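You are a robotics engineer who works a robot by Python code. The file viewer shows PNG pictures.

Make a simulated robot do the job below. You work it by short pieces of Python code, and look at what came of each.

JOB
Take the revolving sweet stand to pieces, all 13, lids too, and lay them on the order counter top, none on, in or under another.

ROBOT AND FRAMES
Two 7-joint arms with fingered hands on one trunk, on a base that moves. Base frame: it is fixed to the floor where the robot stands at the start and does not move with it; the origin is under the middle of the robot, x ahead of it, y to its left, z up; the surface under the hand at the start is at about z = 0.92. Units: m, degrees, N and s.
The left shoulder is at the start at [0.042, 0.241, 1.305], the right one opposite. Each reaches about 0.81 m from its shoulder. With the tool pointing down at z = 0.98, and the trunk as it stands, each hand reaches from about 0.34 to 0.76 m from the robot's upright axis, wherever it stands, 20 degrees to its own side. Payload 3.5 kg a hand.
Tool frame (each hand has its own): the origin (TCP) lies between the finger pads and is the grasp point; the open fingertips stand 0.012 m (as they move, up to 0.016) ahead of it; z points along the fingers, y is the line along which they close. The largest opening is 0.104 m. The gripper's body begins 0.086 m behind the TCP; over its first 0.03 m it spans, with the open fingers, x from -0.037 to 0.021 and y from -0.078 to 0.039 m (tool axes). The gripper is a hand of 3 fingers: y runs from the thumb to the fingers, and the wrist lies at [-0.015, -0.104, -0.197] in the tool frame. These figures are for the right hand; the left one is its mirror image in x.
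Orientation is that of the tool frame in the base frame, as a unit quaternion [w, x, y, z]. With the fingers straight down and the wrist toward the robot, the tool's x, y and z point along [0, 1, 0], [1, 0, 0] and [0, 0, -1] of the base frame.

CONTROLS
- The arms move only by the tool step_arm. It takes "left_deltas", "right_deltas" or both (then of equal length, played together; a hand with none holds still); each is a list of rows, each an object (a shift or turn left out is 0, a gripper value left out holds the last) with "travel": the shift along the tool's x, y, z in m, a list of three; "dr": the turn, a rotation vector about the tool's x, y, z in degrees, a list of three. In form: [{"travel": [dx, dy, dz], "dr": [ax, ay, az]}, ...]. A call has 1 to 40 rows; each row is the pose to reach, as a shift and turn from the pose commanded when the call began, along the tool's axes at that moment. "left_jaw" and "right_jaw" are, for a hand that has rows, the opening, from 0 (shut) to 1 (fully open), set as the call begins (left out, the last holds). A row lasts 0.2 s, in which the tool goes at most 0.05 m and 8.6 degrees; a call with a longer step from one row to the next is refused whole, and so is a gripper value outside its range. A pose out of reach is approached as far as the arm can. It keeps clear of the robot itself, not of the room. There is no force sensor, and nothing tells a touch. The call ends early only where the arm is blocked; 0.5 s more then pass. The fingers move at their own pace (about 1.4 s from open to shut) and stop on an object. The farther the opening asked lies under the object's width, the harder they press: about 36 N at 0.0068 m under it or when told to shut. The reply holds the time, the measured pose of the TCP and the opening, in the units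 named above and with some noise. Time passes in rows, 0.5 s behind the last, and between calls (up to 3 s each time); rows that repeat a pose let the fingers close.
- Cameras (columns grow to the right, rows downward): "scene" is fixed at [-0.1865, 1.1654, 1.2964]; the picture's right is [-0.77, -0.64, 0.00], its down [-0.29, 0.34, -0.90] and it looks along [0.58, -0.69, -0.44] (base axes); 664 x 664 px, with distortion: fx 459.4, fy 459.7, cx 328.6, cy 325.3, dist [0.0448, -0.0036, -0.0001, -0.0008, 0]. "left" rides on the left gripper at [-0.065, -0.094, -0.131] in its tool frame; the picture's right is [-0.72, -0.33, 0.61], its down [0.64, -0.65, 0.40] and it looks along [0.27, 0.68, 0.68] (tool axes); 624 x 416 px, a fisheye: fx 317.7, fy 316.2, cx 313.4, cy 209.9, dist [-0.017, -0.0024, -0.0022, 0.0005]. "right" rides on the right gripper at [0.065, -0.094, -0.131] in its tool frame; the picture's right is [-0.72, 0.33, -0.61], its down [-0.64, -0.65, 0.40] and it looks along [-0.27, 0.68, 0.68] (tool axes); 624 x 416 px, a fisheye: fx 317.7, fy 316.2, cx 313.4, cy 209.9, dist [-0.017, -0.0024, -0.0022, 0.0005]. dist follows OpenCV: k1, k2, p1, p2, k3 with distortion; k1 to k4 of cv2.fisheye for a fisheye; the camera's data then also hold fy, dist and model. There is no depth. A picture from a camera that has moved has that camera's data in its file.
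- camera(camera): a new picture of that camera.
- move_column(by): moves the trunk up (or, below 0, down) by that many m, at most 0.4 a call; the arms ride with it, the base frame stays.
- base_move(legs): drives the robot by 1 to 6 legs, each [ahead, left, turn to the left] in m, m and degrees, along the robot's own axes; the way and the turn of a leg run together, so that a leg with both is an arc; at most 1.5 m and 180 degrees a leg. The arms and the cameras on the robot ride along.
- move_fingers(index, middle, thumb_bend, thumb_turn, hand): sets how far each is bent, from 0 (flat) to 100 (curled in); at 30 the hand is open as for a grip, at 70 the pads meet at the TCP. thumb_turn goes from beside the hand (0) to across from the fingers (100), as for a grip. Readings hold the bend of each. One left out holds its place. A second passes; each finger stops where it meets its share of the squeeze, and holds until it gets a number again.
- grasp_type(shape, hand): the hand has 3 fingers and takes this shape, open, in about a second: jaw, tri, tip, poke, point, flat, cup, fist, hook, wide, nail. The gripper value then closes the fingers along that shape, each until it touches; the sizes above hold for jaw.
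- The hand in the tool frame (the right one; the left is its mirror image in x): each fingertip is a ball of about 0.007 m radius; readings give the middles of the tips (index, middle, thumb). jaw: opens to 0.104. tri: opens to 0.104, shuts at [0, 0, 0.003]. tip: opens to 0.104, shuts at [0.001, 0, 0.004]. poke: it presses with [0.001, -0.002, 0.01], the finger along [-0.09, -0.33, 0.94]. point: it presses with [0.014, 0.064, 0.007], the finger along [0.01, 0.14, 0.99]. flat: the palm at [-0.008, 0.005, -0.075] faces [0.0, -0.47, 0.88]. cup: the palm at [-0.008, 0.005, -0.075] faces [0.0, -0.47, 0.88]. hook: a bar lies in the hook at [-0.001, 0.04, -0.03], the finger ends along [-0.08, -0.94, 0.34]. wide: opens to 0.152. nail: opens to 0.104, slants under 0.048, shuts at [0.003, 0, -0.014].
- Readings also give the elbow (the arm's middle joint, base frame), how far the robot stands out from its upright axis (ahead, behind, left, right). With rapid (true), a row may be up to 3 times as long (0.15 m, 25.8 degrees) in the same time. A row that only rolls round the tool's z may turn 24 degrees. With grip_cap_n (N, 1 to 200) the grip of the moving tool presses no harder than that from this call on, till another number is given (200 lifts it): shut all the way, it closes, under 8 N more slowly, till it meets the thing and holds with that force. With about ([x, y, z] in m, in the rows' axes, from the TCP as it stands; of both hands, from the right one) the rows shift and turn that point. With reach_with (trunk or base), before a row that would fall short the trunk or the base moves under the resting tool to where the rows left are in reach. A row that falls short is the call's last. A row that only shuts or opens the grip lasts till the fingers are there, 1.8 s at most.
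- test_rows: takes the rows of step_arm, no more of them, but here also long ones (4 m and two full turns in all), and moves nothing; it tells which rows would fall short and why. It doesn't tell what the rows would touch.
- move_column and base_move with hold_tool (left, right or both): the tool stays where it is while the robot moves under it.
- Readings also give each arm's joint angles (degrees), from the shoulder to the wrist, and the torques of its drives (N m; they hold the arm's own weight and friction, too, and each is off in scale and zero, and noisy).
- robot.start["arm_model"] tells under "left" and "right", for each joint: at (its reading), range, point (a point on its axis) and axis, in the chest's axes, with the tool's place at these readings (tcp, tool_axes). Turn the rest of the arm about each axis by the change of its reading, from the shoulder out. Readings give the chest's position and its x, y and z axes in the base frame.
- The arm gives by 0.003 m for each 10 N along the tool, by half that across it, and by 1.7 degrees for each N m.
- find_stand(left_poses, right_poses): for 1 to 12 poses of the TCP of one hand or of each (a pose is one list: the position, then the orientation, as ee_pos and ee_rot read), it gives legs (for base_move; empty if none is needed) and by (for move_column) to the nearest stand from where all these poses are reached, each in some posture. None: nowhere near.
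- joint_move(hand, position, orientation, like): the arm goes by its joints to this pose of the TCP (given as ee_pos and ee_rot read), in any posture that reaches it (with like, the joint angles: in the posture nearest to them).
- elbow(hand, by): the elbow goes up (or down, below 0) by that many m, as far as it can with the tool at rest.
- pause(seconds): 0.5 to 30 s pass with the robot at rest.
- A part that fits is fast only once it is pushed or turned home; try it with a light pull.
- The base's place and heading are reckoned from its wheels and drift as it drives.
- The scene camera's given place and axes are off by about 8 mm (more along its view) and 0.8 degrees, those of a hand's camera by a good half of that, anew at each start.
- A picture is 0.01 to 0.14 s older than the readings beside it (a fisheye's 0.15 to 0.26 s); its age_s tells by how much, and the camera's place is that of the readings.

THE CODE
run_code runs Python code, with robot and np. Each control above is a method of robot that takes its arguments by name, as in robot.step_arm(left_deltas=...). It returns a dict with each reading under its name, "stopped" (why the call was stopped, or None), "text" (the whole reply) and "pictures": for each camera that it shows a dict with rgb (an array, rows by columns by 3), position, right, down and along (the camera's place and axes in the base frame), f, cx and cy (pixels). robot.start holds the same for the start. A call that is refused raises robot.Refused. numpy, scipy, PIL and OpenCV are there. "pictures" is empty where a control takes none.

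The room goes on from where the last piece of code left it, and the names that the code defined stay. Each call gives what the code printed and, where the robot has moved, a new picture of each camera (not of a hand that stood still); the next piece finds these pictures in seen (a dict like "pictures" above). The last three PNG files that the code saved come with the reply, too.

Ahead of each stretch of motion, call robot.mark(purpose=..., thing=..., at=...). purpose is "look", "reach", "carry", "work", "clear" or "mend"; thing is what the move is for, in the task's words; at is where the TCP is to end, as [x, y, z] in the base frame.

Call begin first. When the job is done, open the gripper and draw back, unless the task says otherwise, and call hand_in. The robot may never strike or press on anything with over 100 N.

Request:
begin()

```text
The code runs in /workdir/runs/start0.
time: 0.0
left_ee_pos: [0.4169, 0.384, 1.3296]
left_ee_rot: [0.0, 0.707, 0.707, 0.0]
left_width: 0.1039
left_shape: jaw
left_bend: [30.0, 30.0, 30.0, 97.0]
left_fingertips: [[-0.0056, 0.0579, 0.0031], [0.0109, 0.0589, 0.0039], [-0.0004, -0.0587, 0.0009]]
left_joint angles: [80.3, 62.7, -22.6, 108.8, 75.4, -115.2, 30.0]
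left_joint torques: [9.64, 2.35, 3.05, -0.45, -0.22, 0.54, 0.08]
left_elbow: [0.1912, 0.5059, 1.2972]
right_ee_pos: [0.4879, -0.0303, 1.317]
right_ee_rot: [-0.001, 0.707, 0.707, 0.001]
right_width: 0.1037
right_shape: jaw
right_bend: [30.0, 30.0, 30.0, 97.0]
right_fingertips: [[0.0064, 0.0577, 0.0035], [-0.0116, 0.0586, 0.0038], [0.0001, -0.0591, 0.0021]]
right_joint angles: [107.4, 14.1, -66.4, 91.4, -113.0, 106.8, -110.8]
right_joint torques: [12.34, 0.91, 6.46, -1.0, -0.71, -0.23, -0.03]
right_elbow: [0.3301, -0.2894, 1.3869]
trunk travel left (down, up): [-0.4, 0.354]
robot x, y, heading: [0.0025, 0.0004, -0.0]
stands out: [0.564, 0.24, 0.579, 0.356]
chest position: [0.0219, -0.0009, 1.307]
chest axes: [[0.9981, 0.0, -0.0615], [0.0, 1.0, 0.0], [0.0615, 0.0, 0.9981]]
at 0 s; pictures: scene, right, left
```

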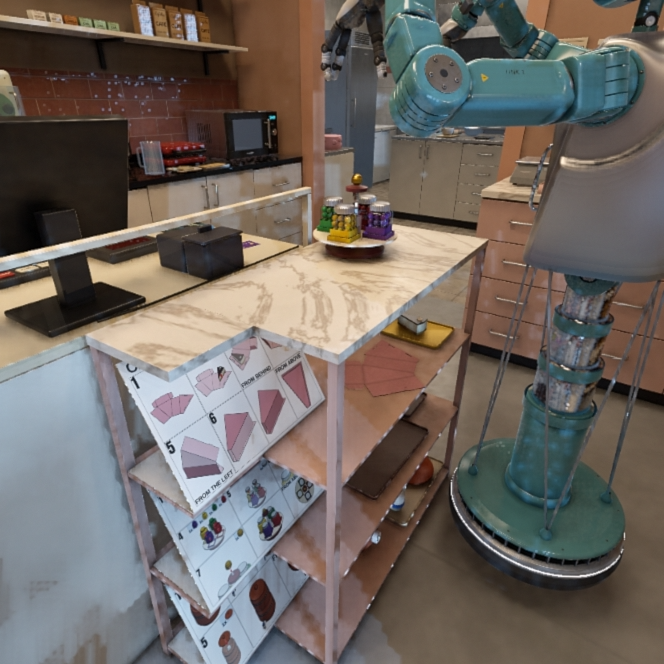

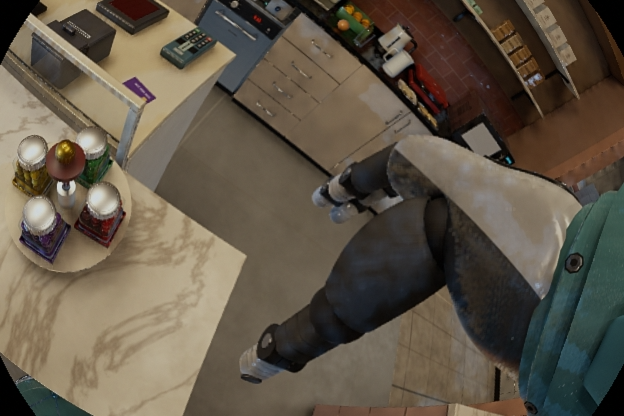

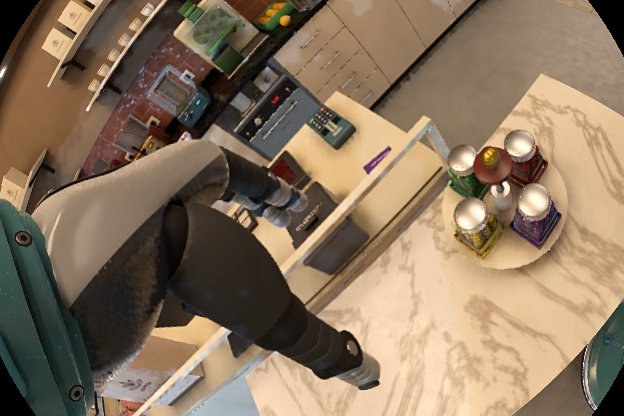

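```python
import cv2, json
from PIL import Image
S=robot.start
print(S.keys())
P=S['pictures']
for k,p in P.items():
    print(k,{a:b for a,b in p.items() if a!='rgb'})
def crop(p,box,s,name):
    im=Image.fromarray(p['rgb']).crop(box)
    im=im.resize((int(im.width*s),int(im.height*s)),Image.LANCZOS); im.save(name)
crop(P['scene'],(300,160,410,270),9,'a.png')
crop(P['right'],(0,110,150,290),6,'b.png')
crop(P['left'],(420,110,590,290),6,'c.png')
print(S['arm_model'])
```

```text
dict_keys(['stopped', 'text', 'time', 'left_ee_pos', 'left_ee_rot', 'left_width', 'left_shape', 'left_bend', 'left_fingertips', 'left_joint angles', 'left_joint torques', 'left_elbow', 'right_ee_pos', 'right_ee_rot', 'right_width', 'right_shape', 'right_bend', 'right_fingertips', 'right_joint angles', 'right_joint torques', 'right_elbow', 'trunk travel left (down, up)', 'robot x, y, heading', 'stands out', 'chest position', 'chest axes', 'pictures', 'arm_model'])
scene {'position': array([-0.1865,  1.1654,  1.2964]), 'right': array([-0.7658, -0.643 ,  0.    ]), 'down': array([-0.2855,  0.3401, -0.896 ]), 'along': array([ 0.5761, -0.6862, -0.4441]), 'f': 459.4, 'cx': 328.6, 'cy': 325.3, 'fy': 459.7, 'dist': array([ 0.0448, -0.0036, -0.0001, -0.0008,  0.    ]), 'model': 'radial', 'age_s': 0.042}
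right {'position': array([0.3939, 0.0331, 1.451 ]), 'right': array([ 0.3274, -0.7186,  0.6134]), 'down': array([-0.6522, -0.6417, -0.4037]), 'along': array([ 0.6838, -0.2679, -0.6788]), 'f': 317.7, 'cx': 313.4, 'cy': 209.9, 'fy': 316.2, 'dist': array([-0.017 , -0.0024, -0.0022,  0.0005]), 'model': 'fisheye', 'age_s': 0.229}
left {'position': array([0.3224, 0.3197, 1.4622]), 'right': array([-0.3269, -0.7183, -0.6141]), 'down': array([-0.6541,  0.641 , -0.4016]), 'along': array([ 0.6821,  0.2703, -0.6794]), 'f': 317.7, 'cx': 313.4, 'cy': 209.9, 'fy': 316.2, 'dist': array([-0.017 , -0.0024, -0.0022,  0.0005]), 'model': 'fisheye', 'age_s': 0.205}
{'left': {'at': [80.31, 62.69, -22.58, 108.84, 75.41, -115.17, 30.04], 'range': [[-66.0, 170.0], [-23.0, 147.0], [-147.0, 147.0], [2.0, 144.0], [-164.0, 164.0], [-115.0, 115.0], [-172.0, 172.0]], 'point': [[0.02, 0.1735, 0.0], [0.02, 0.2405, 0.0], [0.0609, 0.3209, -0.007], [0.1705, 0.5034, 0.0012], [0.2158, 0.4856, 0.0812], [0.2763, 0.3997, 0.2387], [0.312, 0.3997, 0.1969]], 'axis': [[0.0, -1.0, 0.0], [0.1682, 0.0, 0.9857], [-0.4522, -0.8885, 0.0772], [0.7442, -0.4236, -0.5165], [-0.3193, 0.4536, -0.8321], [-0.3804, -0.8655, -0.3258], [-0.6498, -0.0006, 0.7601]], 'slides': [False, False, False, False, False, False, False], 'tcp': [0.3926, 0.3847, 0.0482], 'tool_axes': [[-0.0001, 1.0, 0.0007], [0.9981, 0.0, 0.0615], [0.0615, 0.0007, -0.9981]]}, 'right': {'at': [107.38, 14.09, -66.44, 91.43, -112.98, 106.81, -110.8], 'range': [[-66.0, 170.0], [-23.0, 147.0], [-147.0, 147.0], [2.0, 144.0], [-164.0, 164.0], [-115.0, 115.0], [-172.0, 172.0]], 'point': [[0.02, -0.1735, 0.0], [0.02, -0.2405, 0.0], [0.1037, -0.2626, 0.0262], [0.3018, -0.2884, 0.1003], [0.3348, -0.2151, 0.1482], [0.3481, -0.0456, 0.2316], [0.3838, -0.0456, 0.1898]], 'axis':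 [[0.0, -1.0, 0.0], [0.2988, 0.0, -0.9543], [0.9256, -0.2435, 0.2898], [-0.3667, -0.3877, 0.8457], [0.0704, 0.8949, 0.4408], [-0.7108, 0.355, -0.6072], [0.6496, 0.0001, -0.7603]], 'slides': [False, False, False, False, False, False, False], 'tcp': [0.4644, -0.0305, 0.0411], 'tool_axes': [[-0.0001, 1.0, 0.0], [0.9981, 0.0001, 0.0612], [0.0612, 0.0001, -0.9981]]}}
at 0 s; pictures: a.png, b.png, c.png
```

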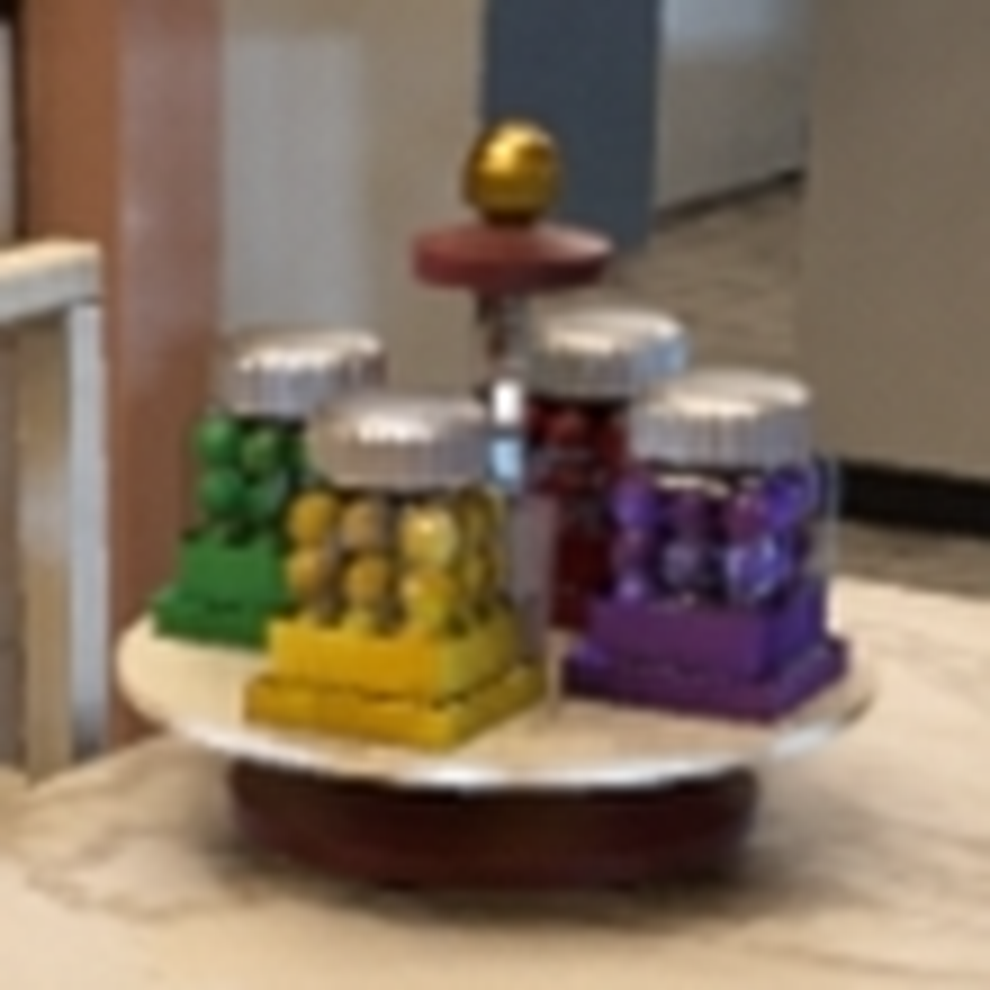

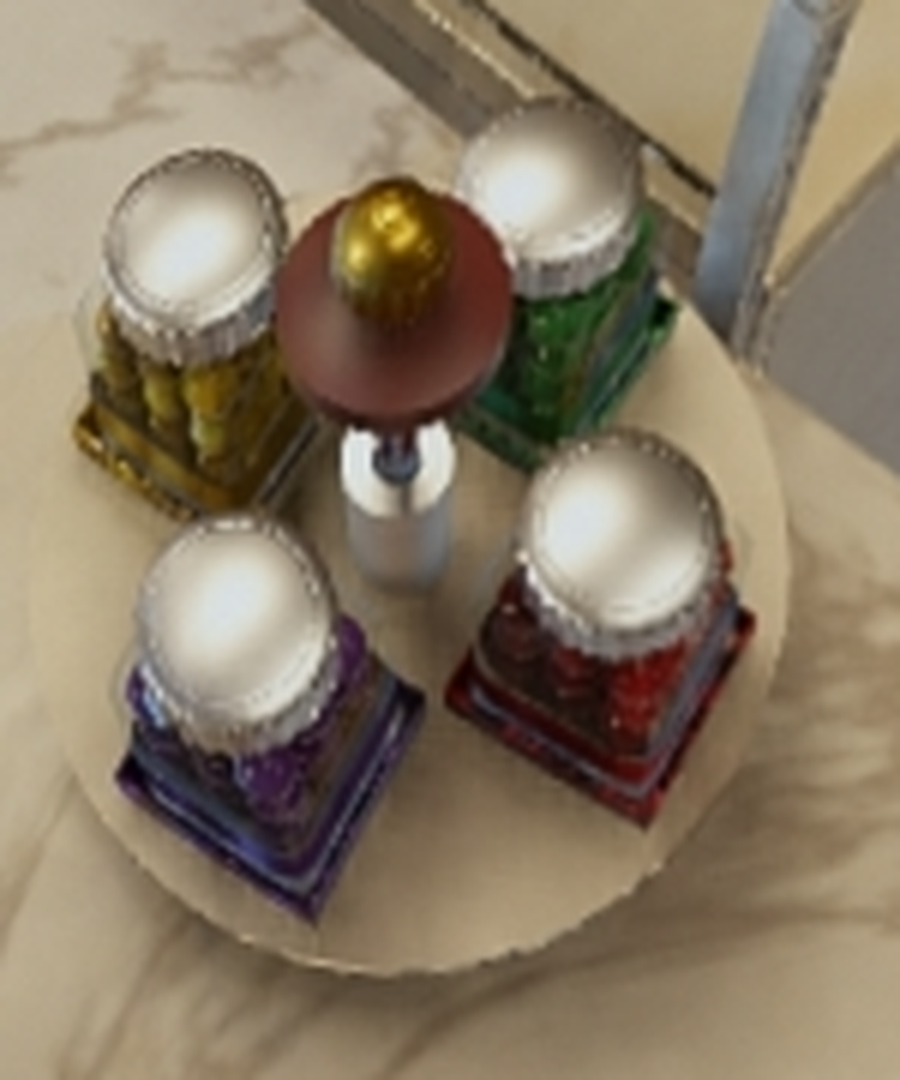

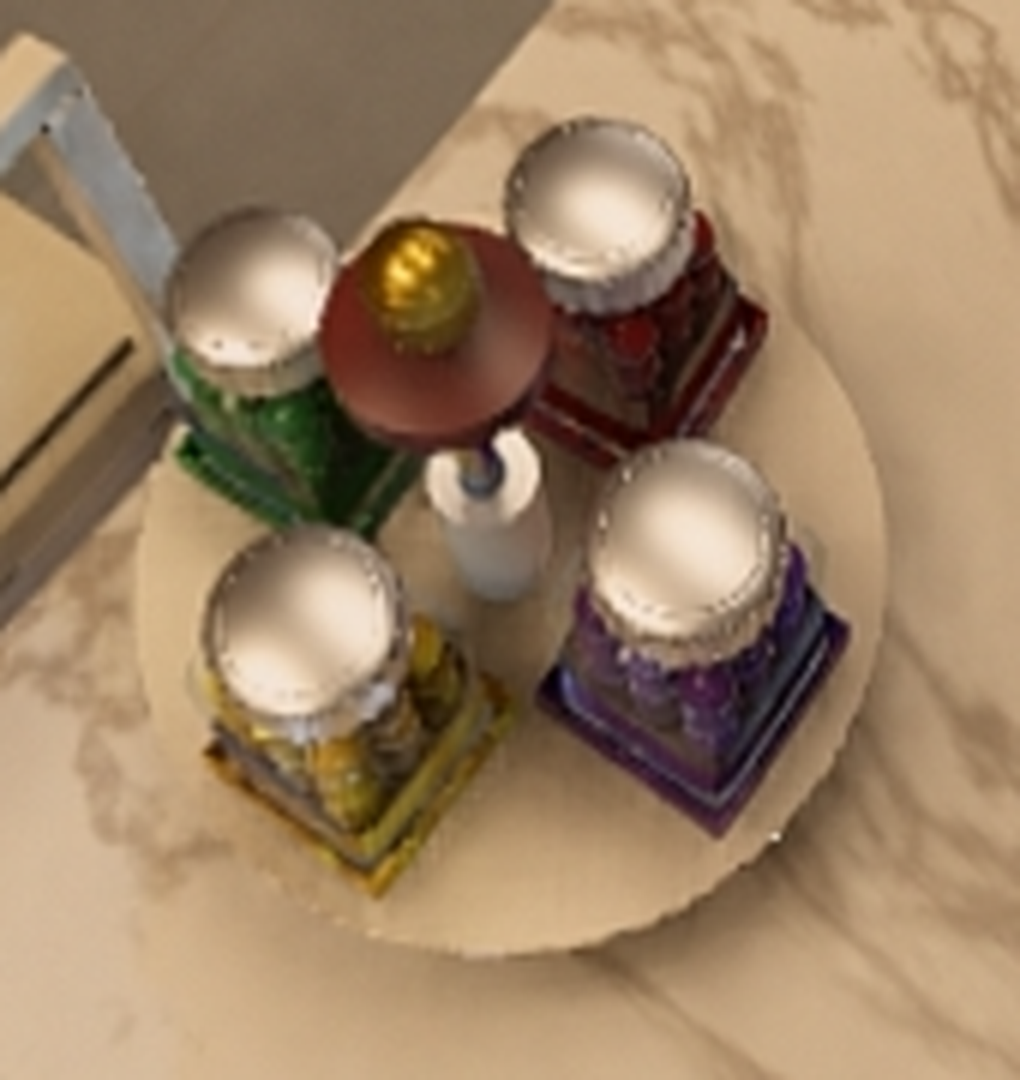

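```python
crop(P['scene'],(140,440,330,640),5.5,'a.png')
crop(P['scene'],(60,150,520,420),2.6,'b.png')
r=robot.camera(camera='scene')
print(r.keys(), r['pictures'].keys())
```

```text
dict_keys(['stopped', 'text', 'taken', 'pictures']) dict_keys(['scene'])
at 0 s; pictures: a.png, b.png
```

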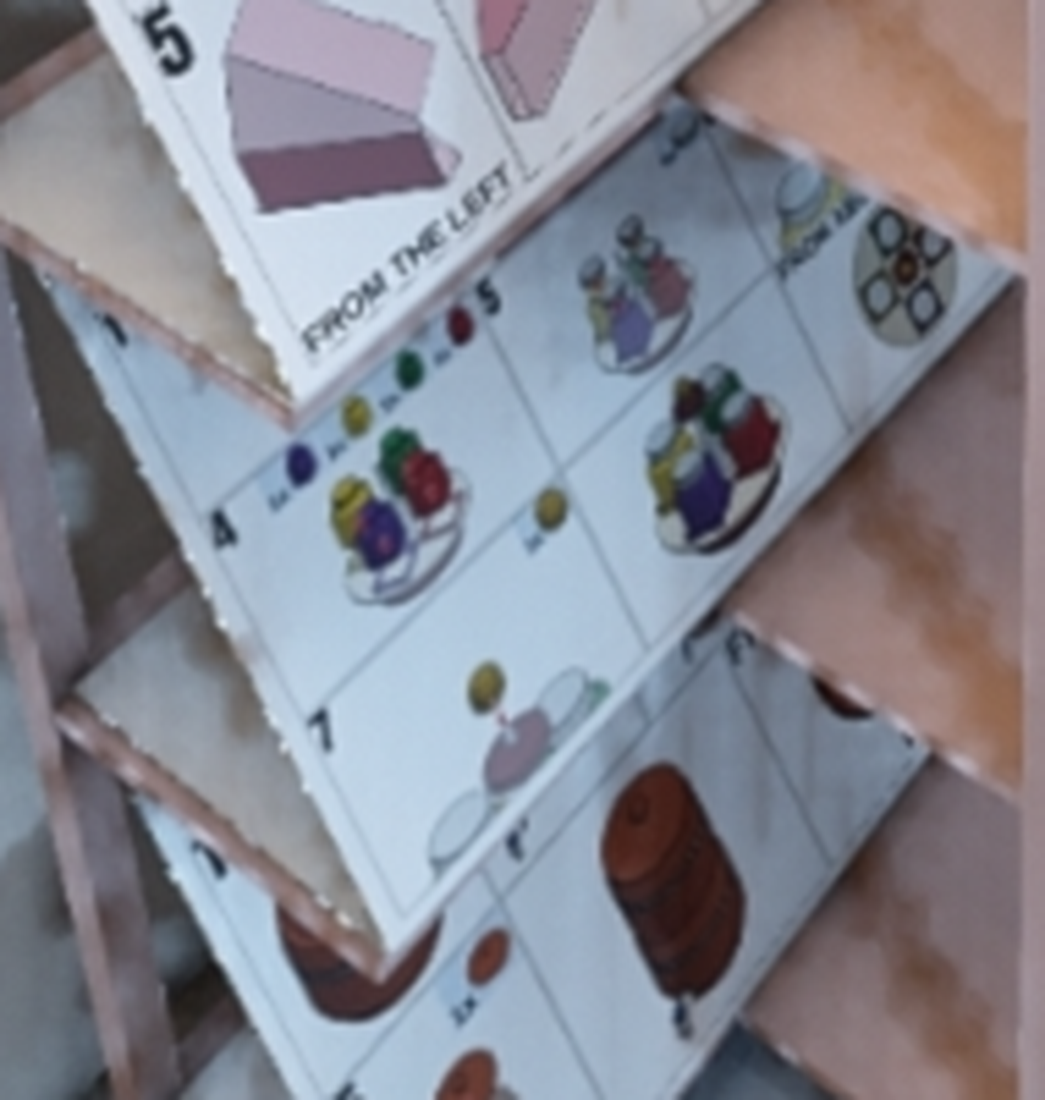

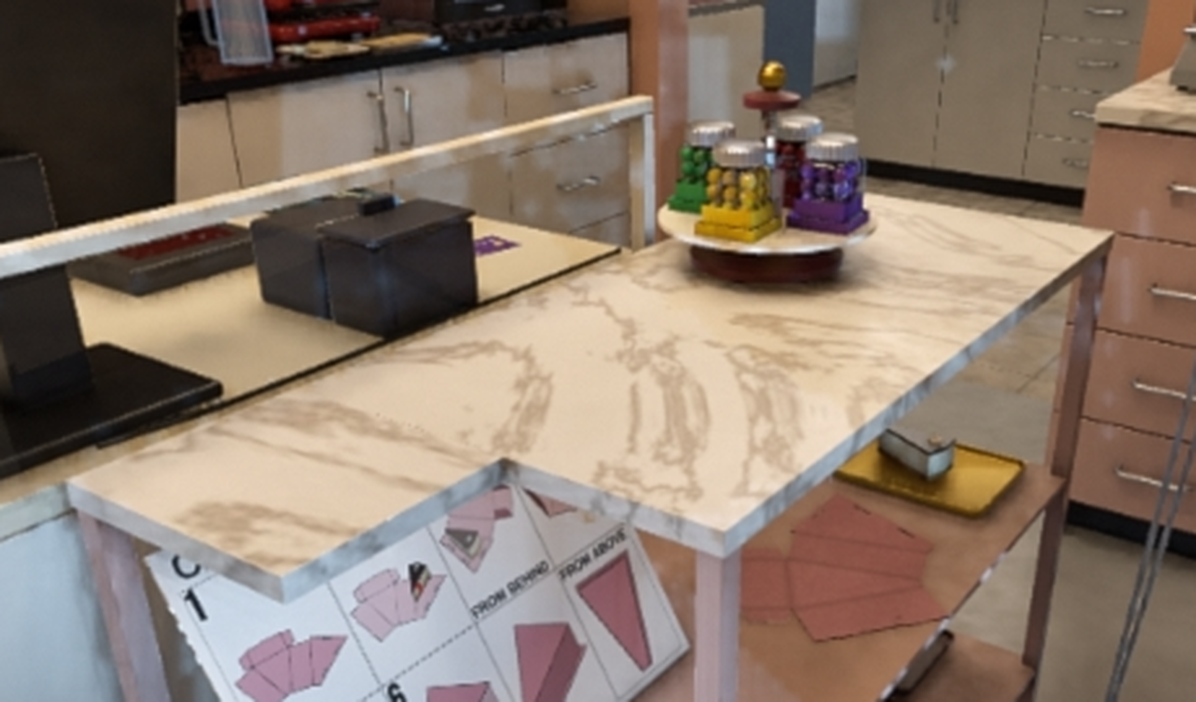

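```python
from scipy.spatial.transform import Rotation as Rot
def Rc(p): return np.array([p['right'],p['down'],p['along']]).T
def Km(p): return np.array([[p['f'],0,p['cx']],[0,p['fy'],p['cy']],[0,0,1.]])
def ray(p,uv):
    uv=np.array(uv,float).reshape(1,1,2)
    if p['model']=='fisheye': n=cv2.fisheye.undistortPoints(uv,Km(p),np.array(p['dist'],float))
    else: n=cv2.undistortPoints(uv,Km(p),np.array(p['dist'],float))
    d=Rc(p)@np.array([n[0,0,0],n[0,0,1],1.]); return np.array(p['position']),d/np.linalg.norm(d)
def proj(p,X):
    X=np.array(X,float).reshape(-1,3); c=(X-p['position'])@Rc(p)
    if p['model']=='fisheye':
        r=np.hypot(c[:,0],c[:,1]); th=np.arctan2(r,c[:,2]); k=p['dist']
        td=th*(1+k[0]*th**2+k[1]*th**4+k[2]*th**6+k[3]*th**8); s=td/np.maximum(r,1e-9)
        return np.c_[p['f']*c[:,0]*s+p['cx'],p['fy']*c[:,1]*s+p['cy']]
    return cv2.projectPoints(c.reshape(-1,1,3),np.zeros(3),np.zeros(3),Km(p),np.array(p['dist'],float))[0].reshape(-1,2)
def onz(p,uv,z):
    o,d=ray(p,uv); return o+d*(z-o[2])/d[2]
def tri(obs):
    A=np.zeros((3,3));b=np.zeros(3);rs=[]
    for p,uv in obs:
        o,d=ray(p,uv);M=np.eye(3)-np.outer(d,d);A+=M;b+=M@o;rs.append((o,M))
    X=np.linalg.solve(A,b); return X,[round(float(np.linalg.norm(M@(X-o))),4) for o,M in rs]
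np.set_printoptions(precision=4,suppress=True)
def avg(cam,n=8):
    ims=[robot.camera(camera=cam)['pictures'][cam] for i in range(n)]
    p=dict(ims[-1]); p['rgb']=np.clip(np.mean([i['rgb'].astype(float) for i in ims],0)+.5,0,255).astype(np.uint8)
    for k in ['position','right','down','along']: p[k]=np.mean([i[k] for i in ims],0)
    return p
P0={c:avg(c) for c in ['scene','left','right']}
sc=lambda x,y:(300+(x+.5)/9-.5,160+(y+.5)/9-.5)
rr=lambda x,y:(0+(x+.5)/6-.5,110+(y+.5)/6-.5)
ll=lambda x,y:(420+(x+.5)/6-.5,110+(y+.5)/6-.5)
s,R_,L_=P0['scene'],P0['right'],P0['left']
feat={'knob':(sc(513,170),rr(395,238),ll(420,278)),
'disc':(sc(513,245),rr(395,300),ll(438,333)),
'yel':(sc(400,418),rr(197,240),ll(305,620)),
'pur':(sc(722,395),rr(236,615),ll(686,540)),
'red':(sc(606,330),rr(622,530),ll(597,198)),
'grn':(sc(305,350),rr(548,182),ll(255,290)),
'slv':(sc(505,490),rr(398,465),ll(483,475))}
for k,(a,b,c) in feat.items():
    print(k,tri([(s,a),(R_,b),(L_,c)]),tri([(R_,b),(L_,c)]))
for uv in [(488,239),(338,355),(254,327),(168,372),(86,336)]:
    print(uv,onz(s,uv,0.92))
print(onz(R_,(246,257),.92),onz(L_,(542,74),.92),tri([(R_,(246,257)),(L_,(542,74))]))
crop(P0['scene'],(300,160,410,270),9,'a.png')
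```

```text
knob (array([0.5328, 0.2086, 1.1145]), [0.0058, 0.0034, 0.0033]) (array([0.5368, 0.2107, 1.1119]), [0.0008, 0.0008])
disc (array([0.5321, 0.2085, 1.0939]), [0.0056, 0.0034, 0.0038]) (array([0.5368, 0.2108, 1.0891]), [0.0007, 0.0007])
yel (array([0.5191, 0.2731, 1.059 ]), [0.0046, 0.003, 0.0023]) (array([0.5221, 0.2751, 1.0569]), [0.0009, 0.0009])
pur (array([0.4687, 0.1947, 1.0591]), [0.0053, 0.0035, 0.0022]) (array([0.4714, 0.1962, 1.0578]), [0.001, 0.001])
red (array([0.5461, 0.1439, 1.0604]), [0.0066, 0.0031, 0.0039]) (array([0.5504, 0.1456, 1.0578]), [0.0, 0.0])
grn (array([0.5953, 0.2231, 1.0605]), [0.0059, 0.0027, 0.0042]) (array([0.6006, 0.2255, 1.0562]), [0.0001, 0.0001])
slv (array([0.5316, 0.2084, 1.0255]), [0.0046, 0.0024, 0.0039]) (array([0.5361, 0.2103, 1.0191]), [0.0001, 0.0001])
(488, 239) [ 0.3098 -0.1548  0.92  ]
(338, 355) [0.2199 0.6575 0.92  ]
(254, 327) [0.4017 0.6769 0.92  ]
(168, 372) [0.3861 0.8636 0.92  ]
(86, 336) [0.5981 0.8874 0.92  ]
[ 0.7058 -0.0943  0.92  ] [ 0.7086 -0.0986  0.92  ] (array([ 0.702 , -0.0924,  0.9279]), [0.0008, 0.0008])
at 0 s; pictures: a.png
```

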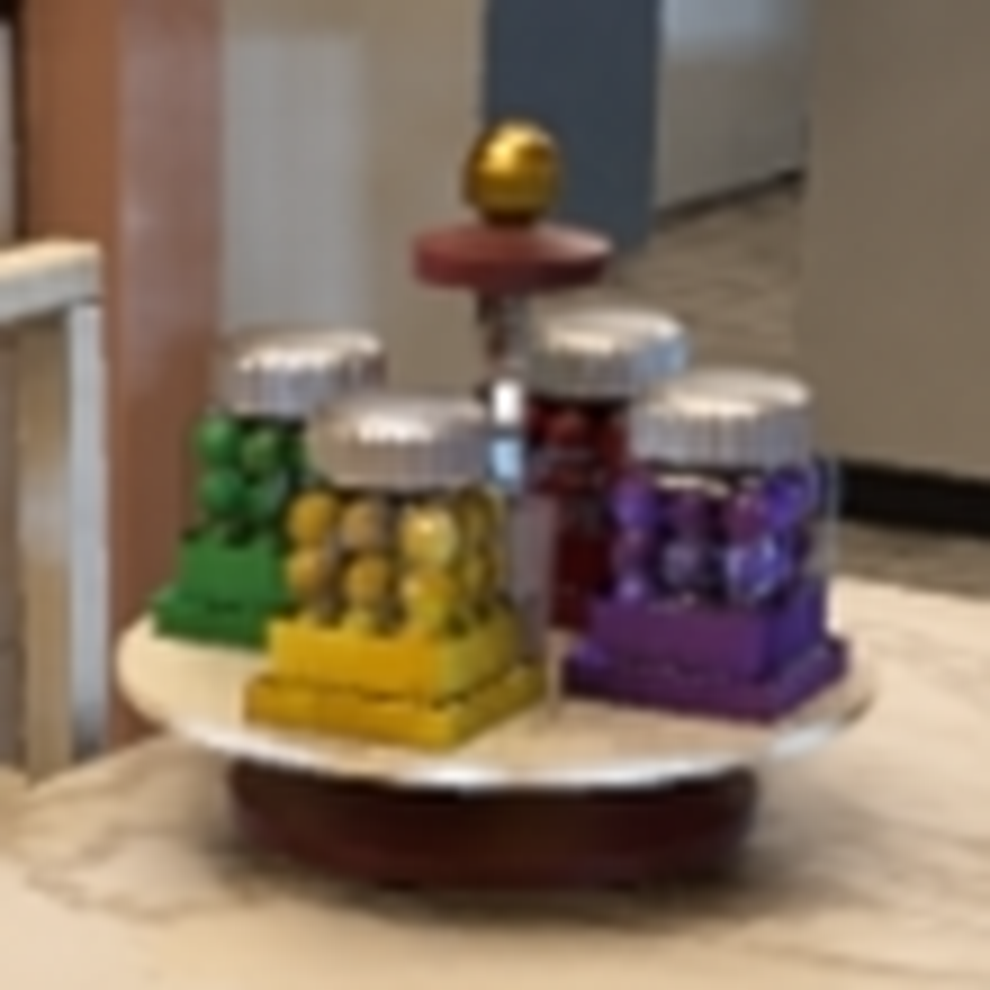

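```python
P0['scene']=avg('scene',24); s=P0['scene']
c2=lambda x,y:(140+(x+.5)/5.5-.5,440+(y+.5)/5.5-.5)
# cell 4 / 7 corners
src=np.float32([c2(205,512),c2(470,290),c2(648,650),c2(400,918)])
dst=np.float32([(20,420),(440,420),(440,1180),(20,1180)])*0.9
H=cv2.getPerspectiveTransform(src,dst)
Image.fromarray(cv2.warpPerspective(s['rgb'],H,(1250,1100),flags=cv2.INTER_LANCZOS4)).save('a.png')
def ortho(p,z,c,half,n=900):
    u=np.linspace(half,-half,n); X,Y=np.meshgrid(c[0]+u,c[1]+u,indexing='ij')
    uv=proj(p,np.c_[X.ravel(),Y.ravel(),np.full(n*n,z)]).astype(np.float32).reshape(n,n,2)
    return cv2.remap(p['rgb'],uv[...,0],uv[...,1],cv2.INTER_CUBIC)
def pin(p,X,half,n=900,up=(0,0,1)):
    # virtual pinhole view from the camera toward X, half = half width in m at X
    o=np.array(p['position']);a=np.array(X)-o;D=np.linalg.norm(a);a/=D
    r=np.cross(a,up);r/=np.linalg.norm(r);d=np.cross(a,r)
    u=np.linspace(-half,half,n);U,V=np.meshgrid(u,u)
    W=np.array(X)+U.reshape(-1,1)*r+V.reshape(-1,1)*d
    uv=proj(p,W).astype(np.float32).reshape(n,n,2)
    im=cv2.remap(p['rgb'],uv[...,0],uv[...,1],cv2.INTER_CUBIC)
    f=(n-1)/(2*half)*D
    return dict(rgb=im,position=o,right=r,down=d,along=a,f=f,fy=f,cx=(n-1)/2,cy=(n-1)/2,dist=np.zeros(5),model='radial')
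C=np.array([.5368,.2107])
VR=pin(R_,[*C,1.02],.14,1000);VL=pin(L_,[*C,1.02],.14,1000)
Image.fromarray(VR['rgb']).save('b.png');Image.fromarray(VL['rgb']).save('c.png')
```

```text
at 0 s; pictures: a.png, b.png, c.png
```

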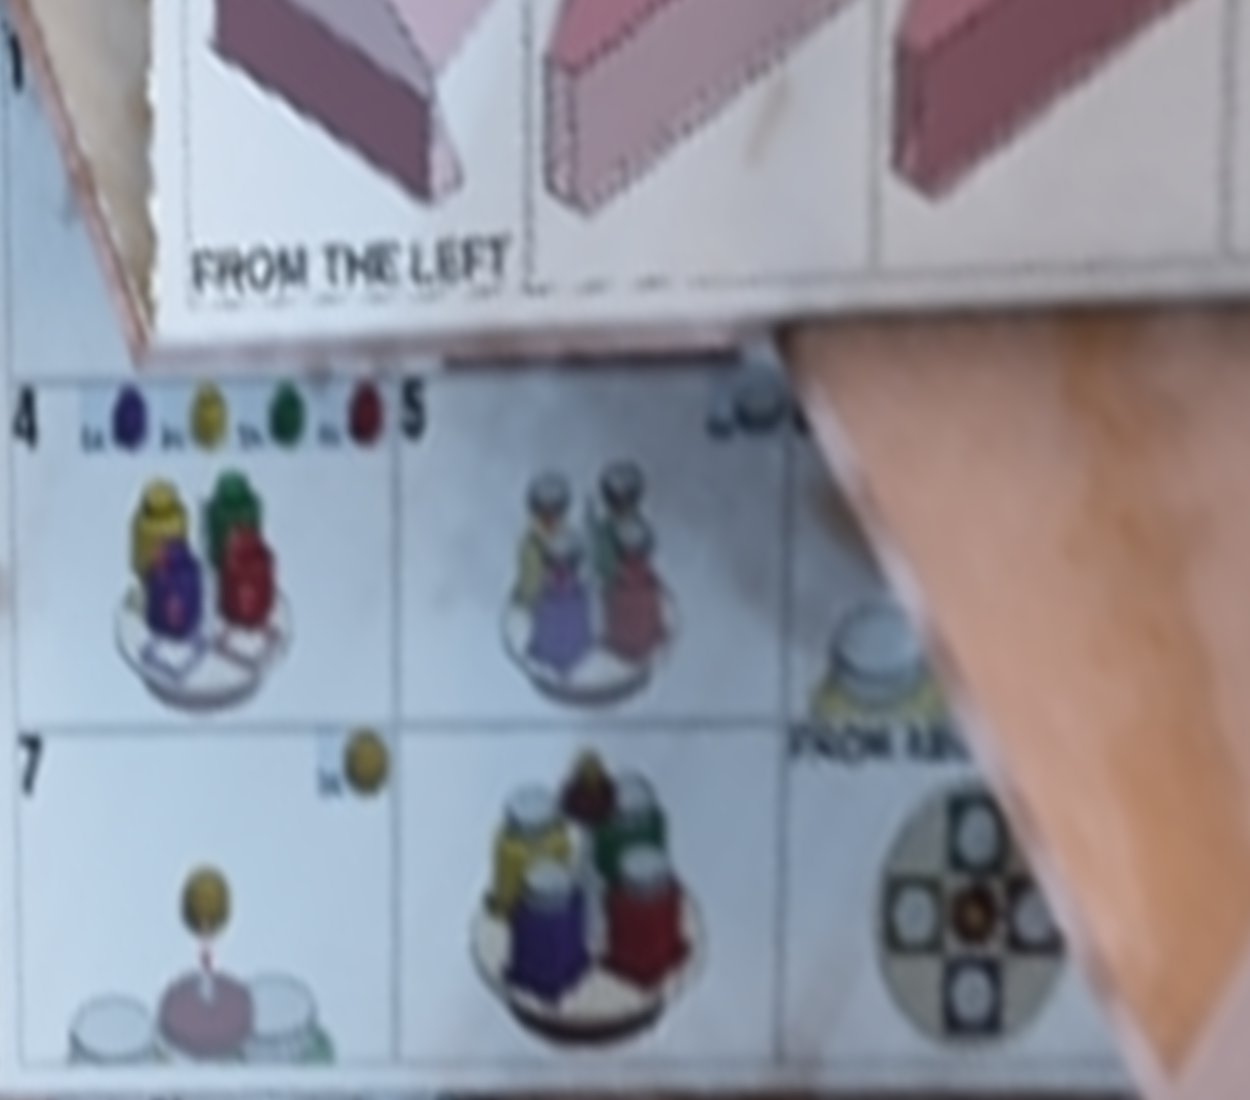

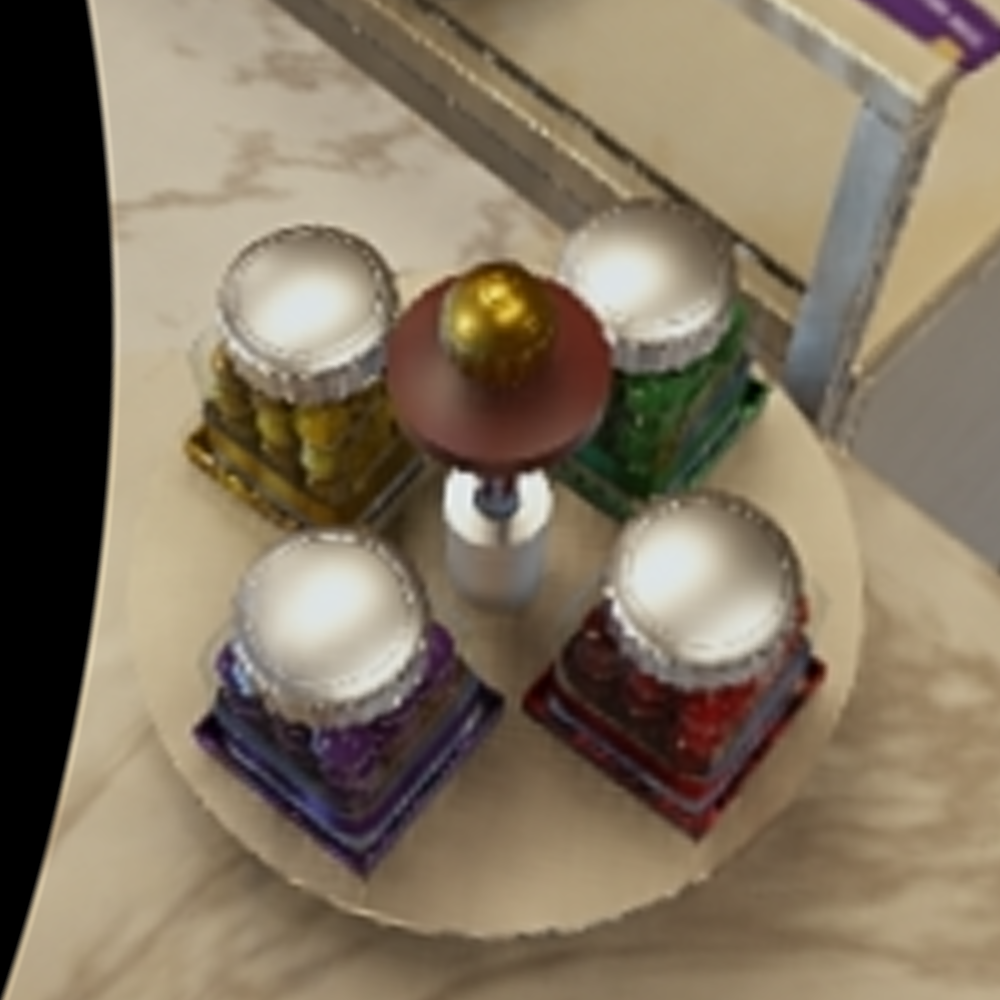

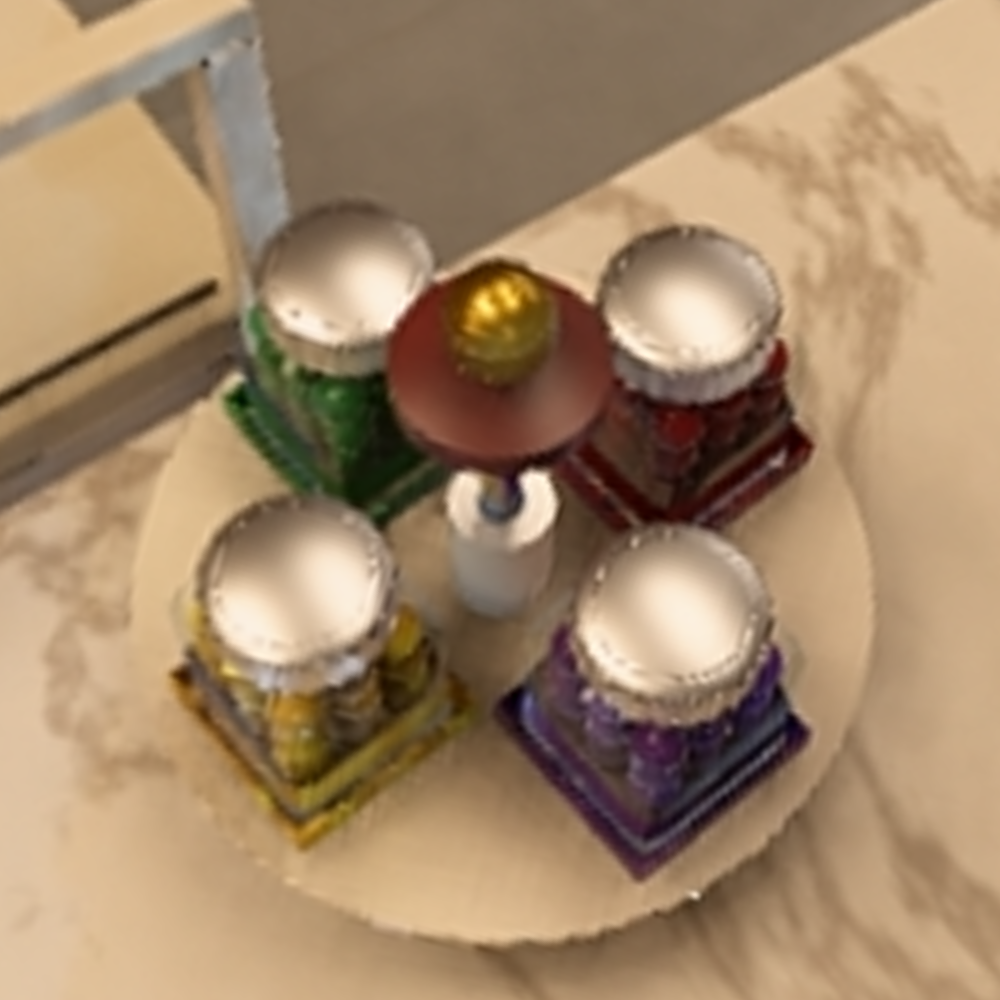

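```python
im=cv2.warpPerspective(s['rgb'],np.diag([3,2.4,1])@np.array([[1,0,-420],[0,1,-370],[0,0,1]])@H,(1600,1000),flags=cv2.INTER_LANCZOS4)
im=cv2.addWeighted(im,2.0,cv2.GaussianBlur(im,(0,0),14),-0.8,0)
Image.fromarray(im).save('a.png')
VS=pin(s,[.532,.2085,1.02],.14,1000)
Image.fromarray(VS['rgb']).save('b.png')
crop(P0['left'],(200,60,624,416),3,'c.png')
```

```text
at 0 s; pictures: a.png, b.png, c.png
```

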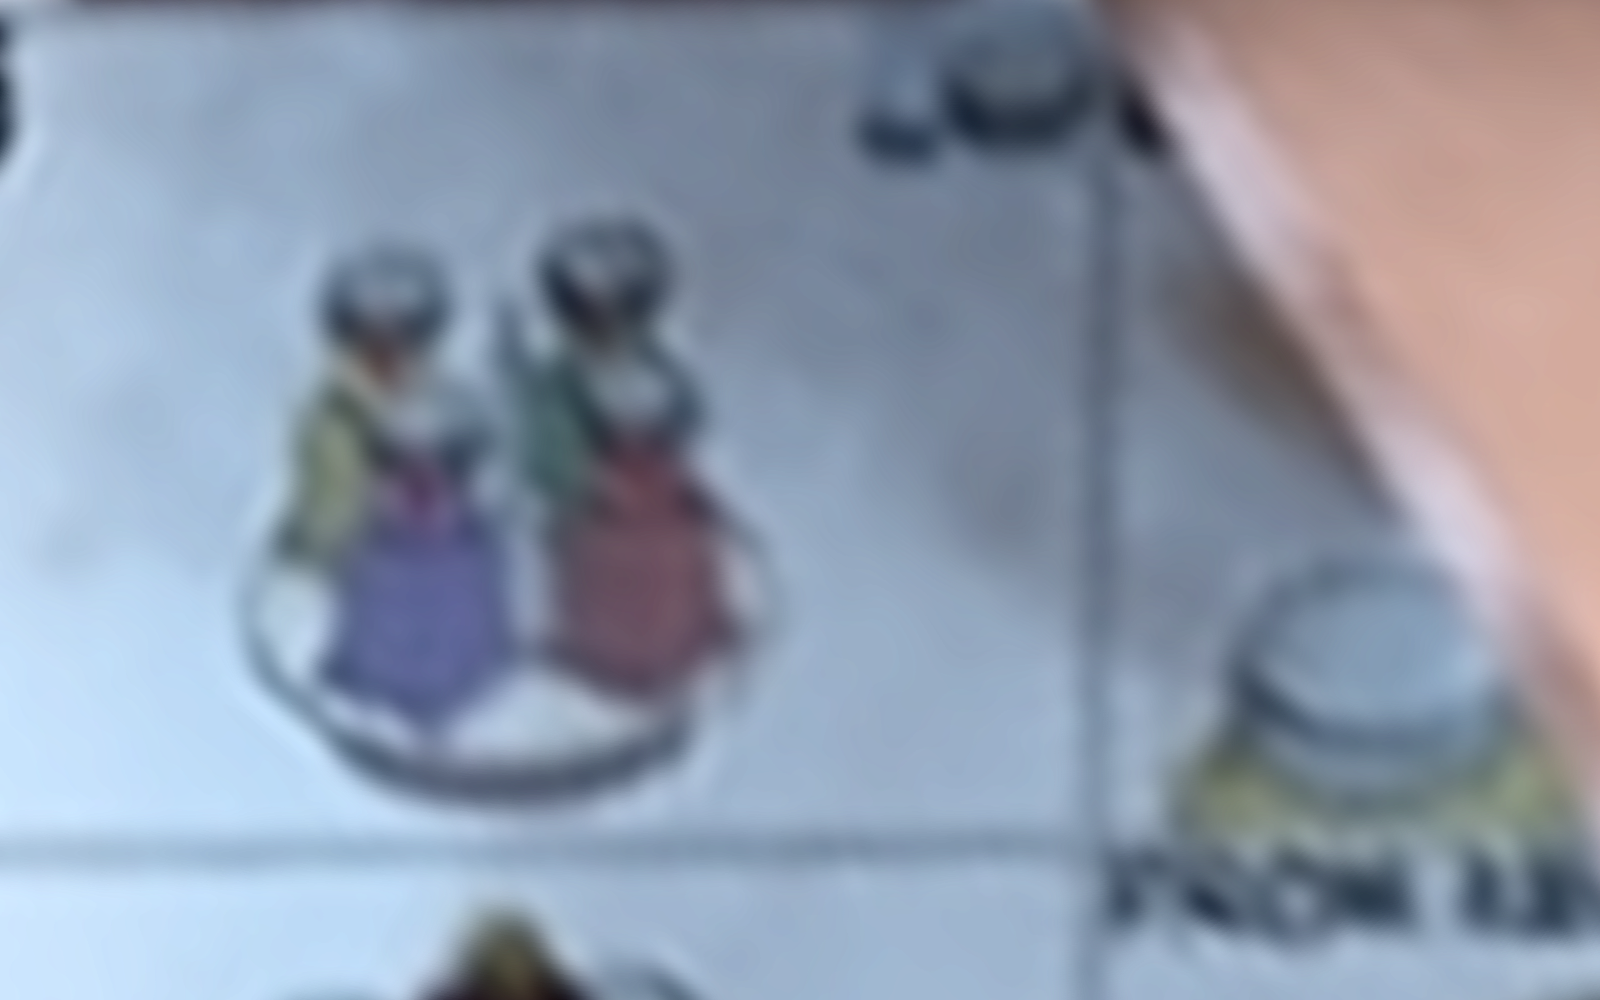

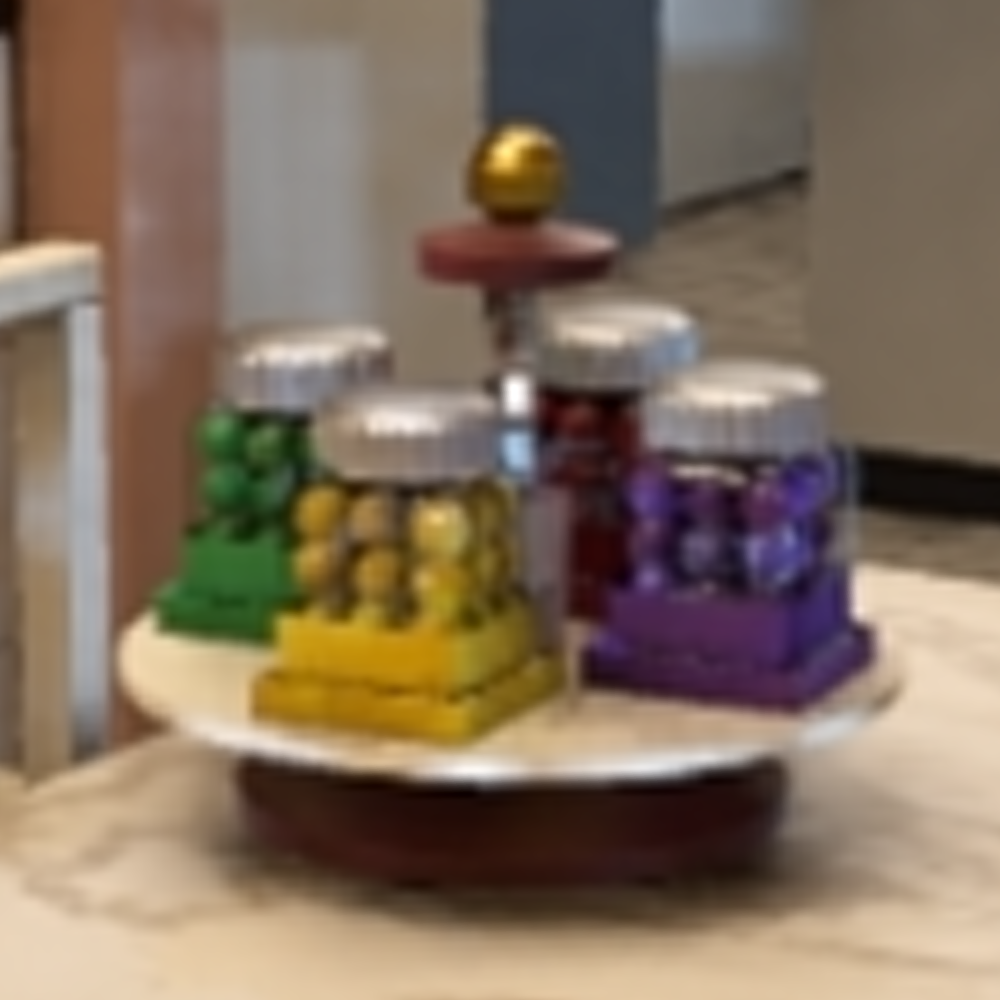

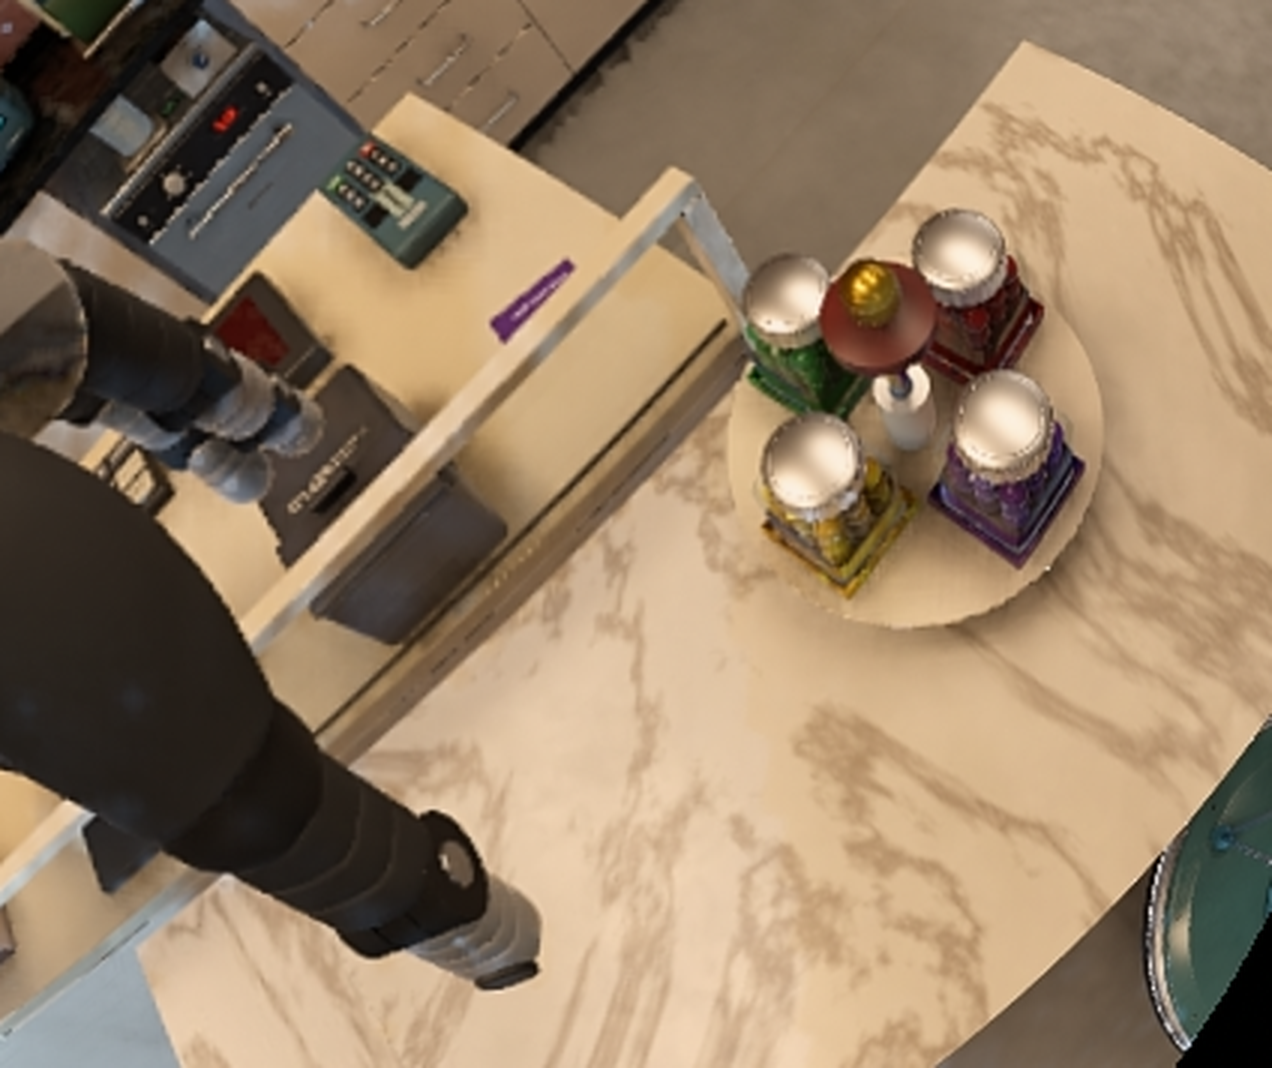

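```python
def circ(c,r,z,n=90):
    t=np.linspace(0,2*np.pi,n); return np.c_[c[0]+r*np.cos(t),c[1]+r*np.sin(t),np.full(n,z)]
def sq(c,h,z,a):
    t=np.radians(a+45+90*np.arange(5)); return np.c_[c[0]+h*2**.5*np.cos(t),c[1]+h*2**.5*np.sin(t),np.full(5,z)]
def draw(V,curves,col=(0,255,255),im=None):
    im=V['rgb'].copy() if im is None else im
    for c in curves: cv2.polylines(im,[np.round(proj(V,c)*8).astype(np.int32)],False,col,1,cv2.LINE_AA,3)
    return im
def sph(V,X,r):
    a=np.array(X)-V['position'];a/=np.linalg.norm(a);u=np.cross(a,[0.01,0,1]);u/=np.linalg.norm(u);v=np.cross(a,u);t=np.linspace(0,2*np.pi,60)
    return np.array(X)+r*(np.outer(np.cos(t),u)+np.outer(np.sin(t),v))
def model(V,C,dz=0,a0=12.5):
    cs=[sph(V,[*C,1.112+dz],.0135),circ(C,.028,1.089+dz),circ(C,.028,1.081+dz),circ(C,.015,1.019+dz),circ(C,.11,.962+dz),circ(C,.078,.925+dz)]
    for k in range(4):
        a=a0+90*k;c=C+.066*np.array([np.cos(np.radians(a)),np.sin(np.radians(a))])
        cs+=[circ(c,.024,1.057+dz),circ(c,.024,1.041+dz),sq(c,.031,.972+dz,a)]
    return cs
Image.fromarray(np.hstack([draw(VL,model(VL,C)),draw(VR,model(VR,C))])).save('a.png')
Cs=np.array([.532,.2085])
o=pin(s,[*Cs,1.02],.14,1000)
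Cs2=tri([(VS,(517,172))]+[(dict(VL),(500,320)),(VR,(497,315))]);print(Cs2)
Xk=onz(VS,(517,172),1.1165);print(Xk)
Image.fromarray(draw(VS,model(VS,Xk[:2],.0045))).save('b.png')
Image.fromarray(np.hstack([ortho(p,.922,(.47,.3),.5,700) for p in (L_,R_,s)])).save('c.png')
```

```text
(array([0.5321, 0.2093, 1.114 ]), [0.0055, 0.0033, 0.0032])
[0.513  0.2259 1.1165]
at 0 s; pictures: a.png, b.png
```

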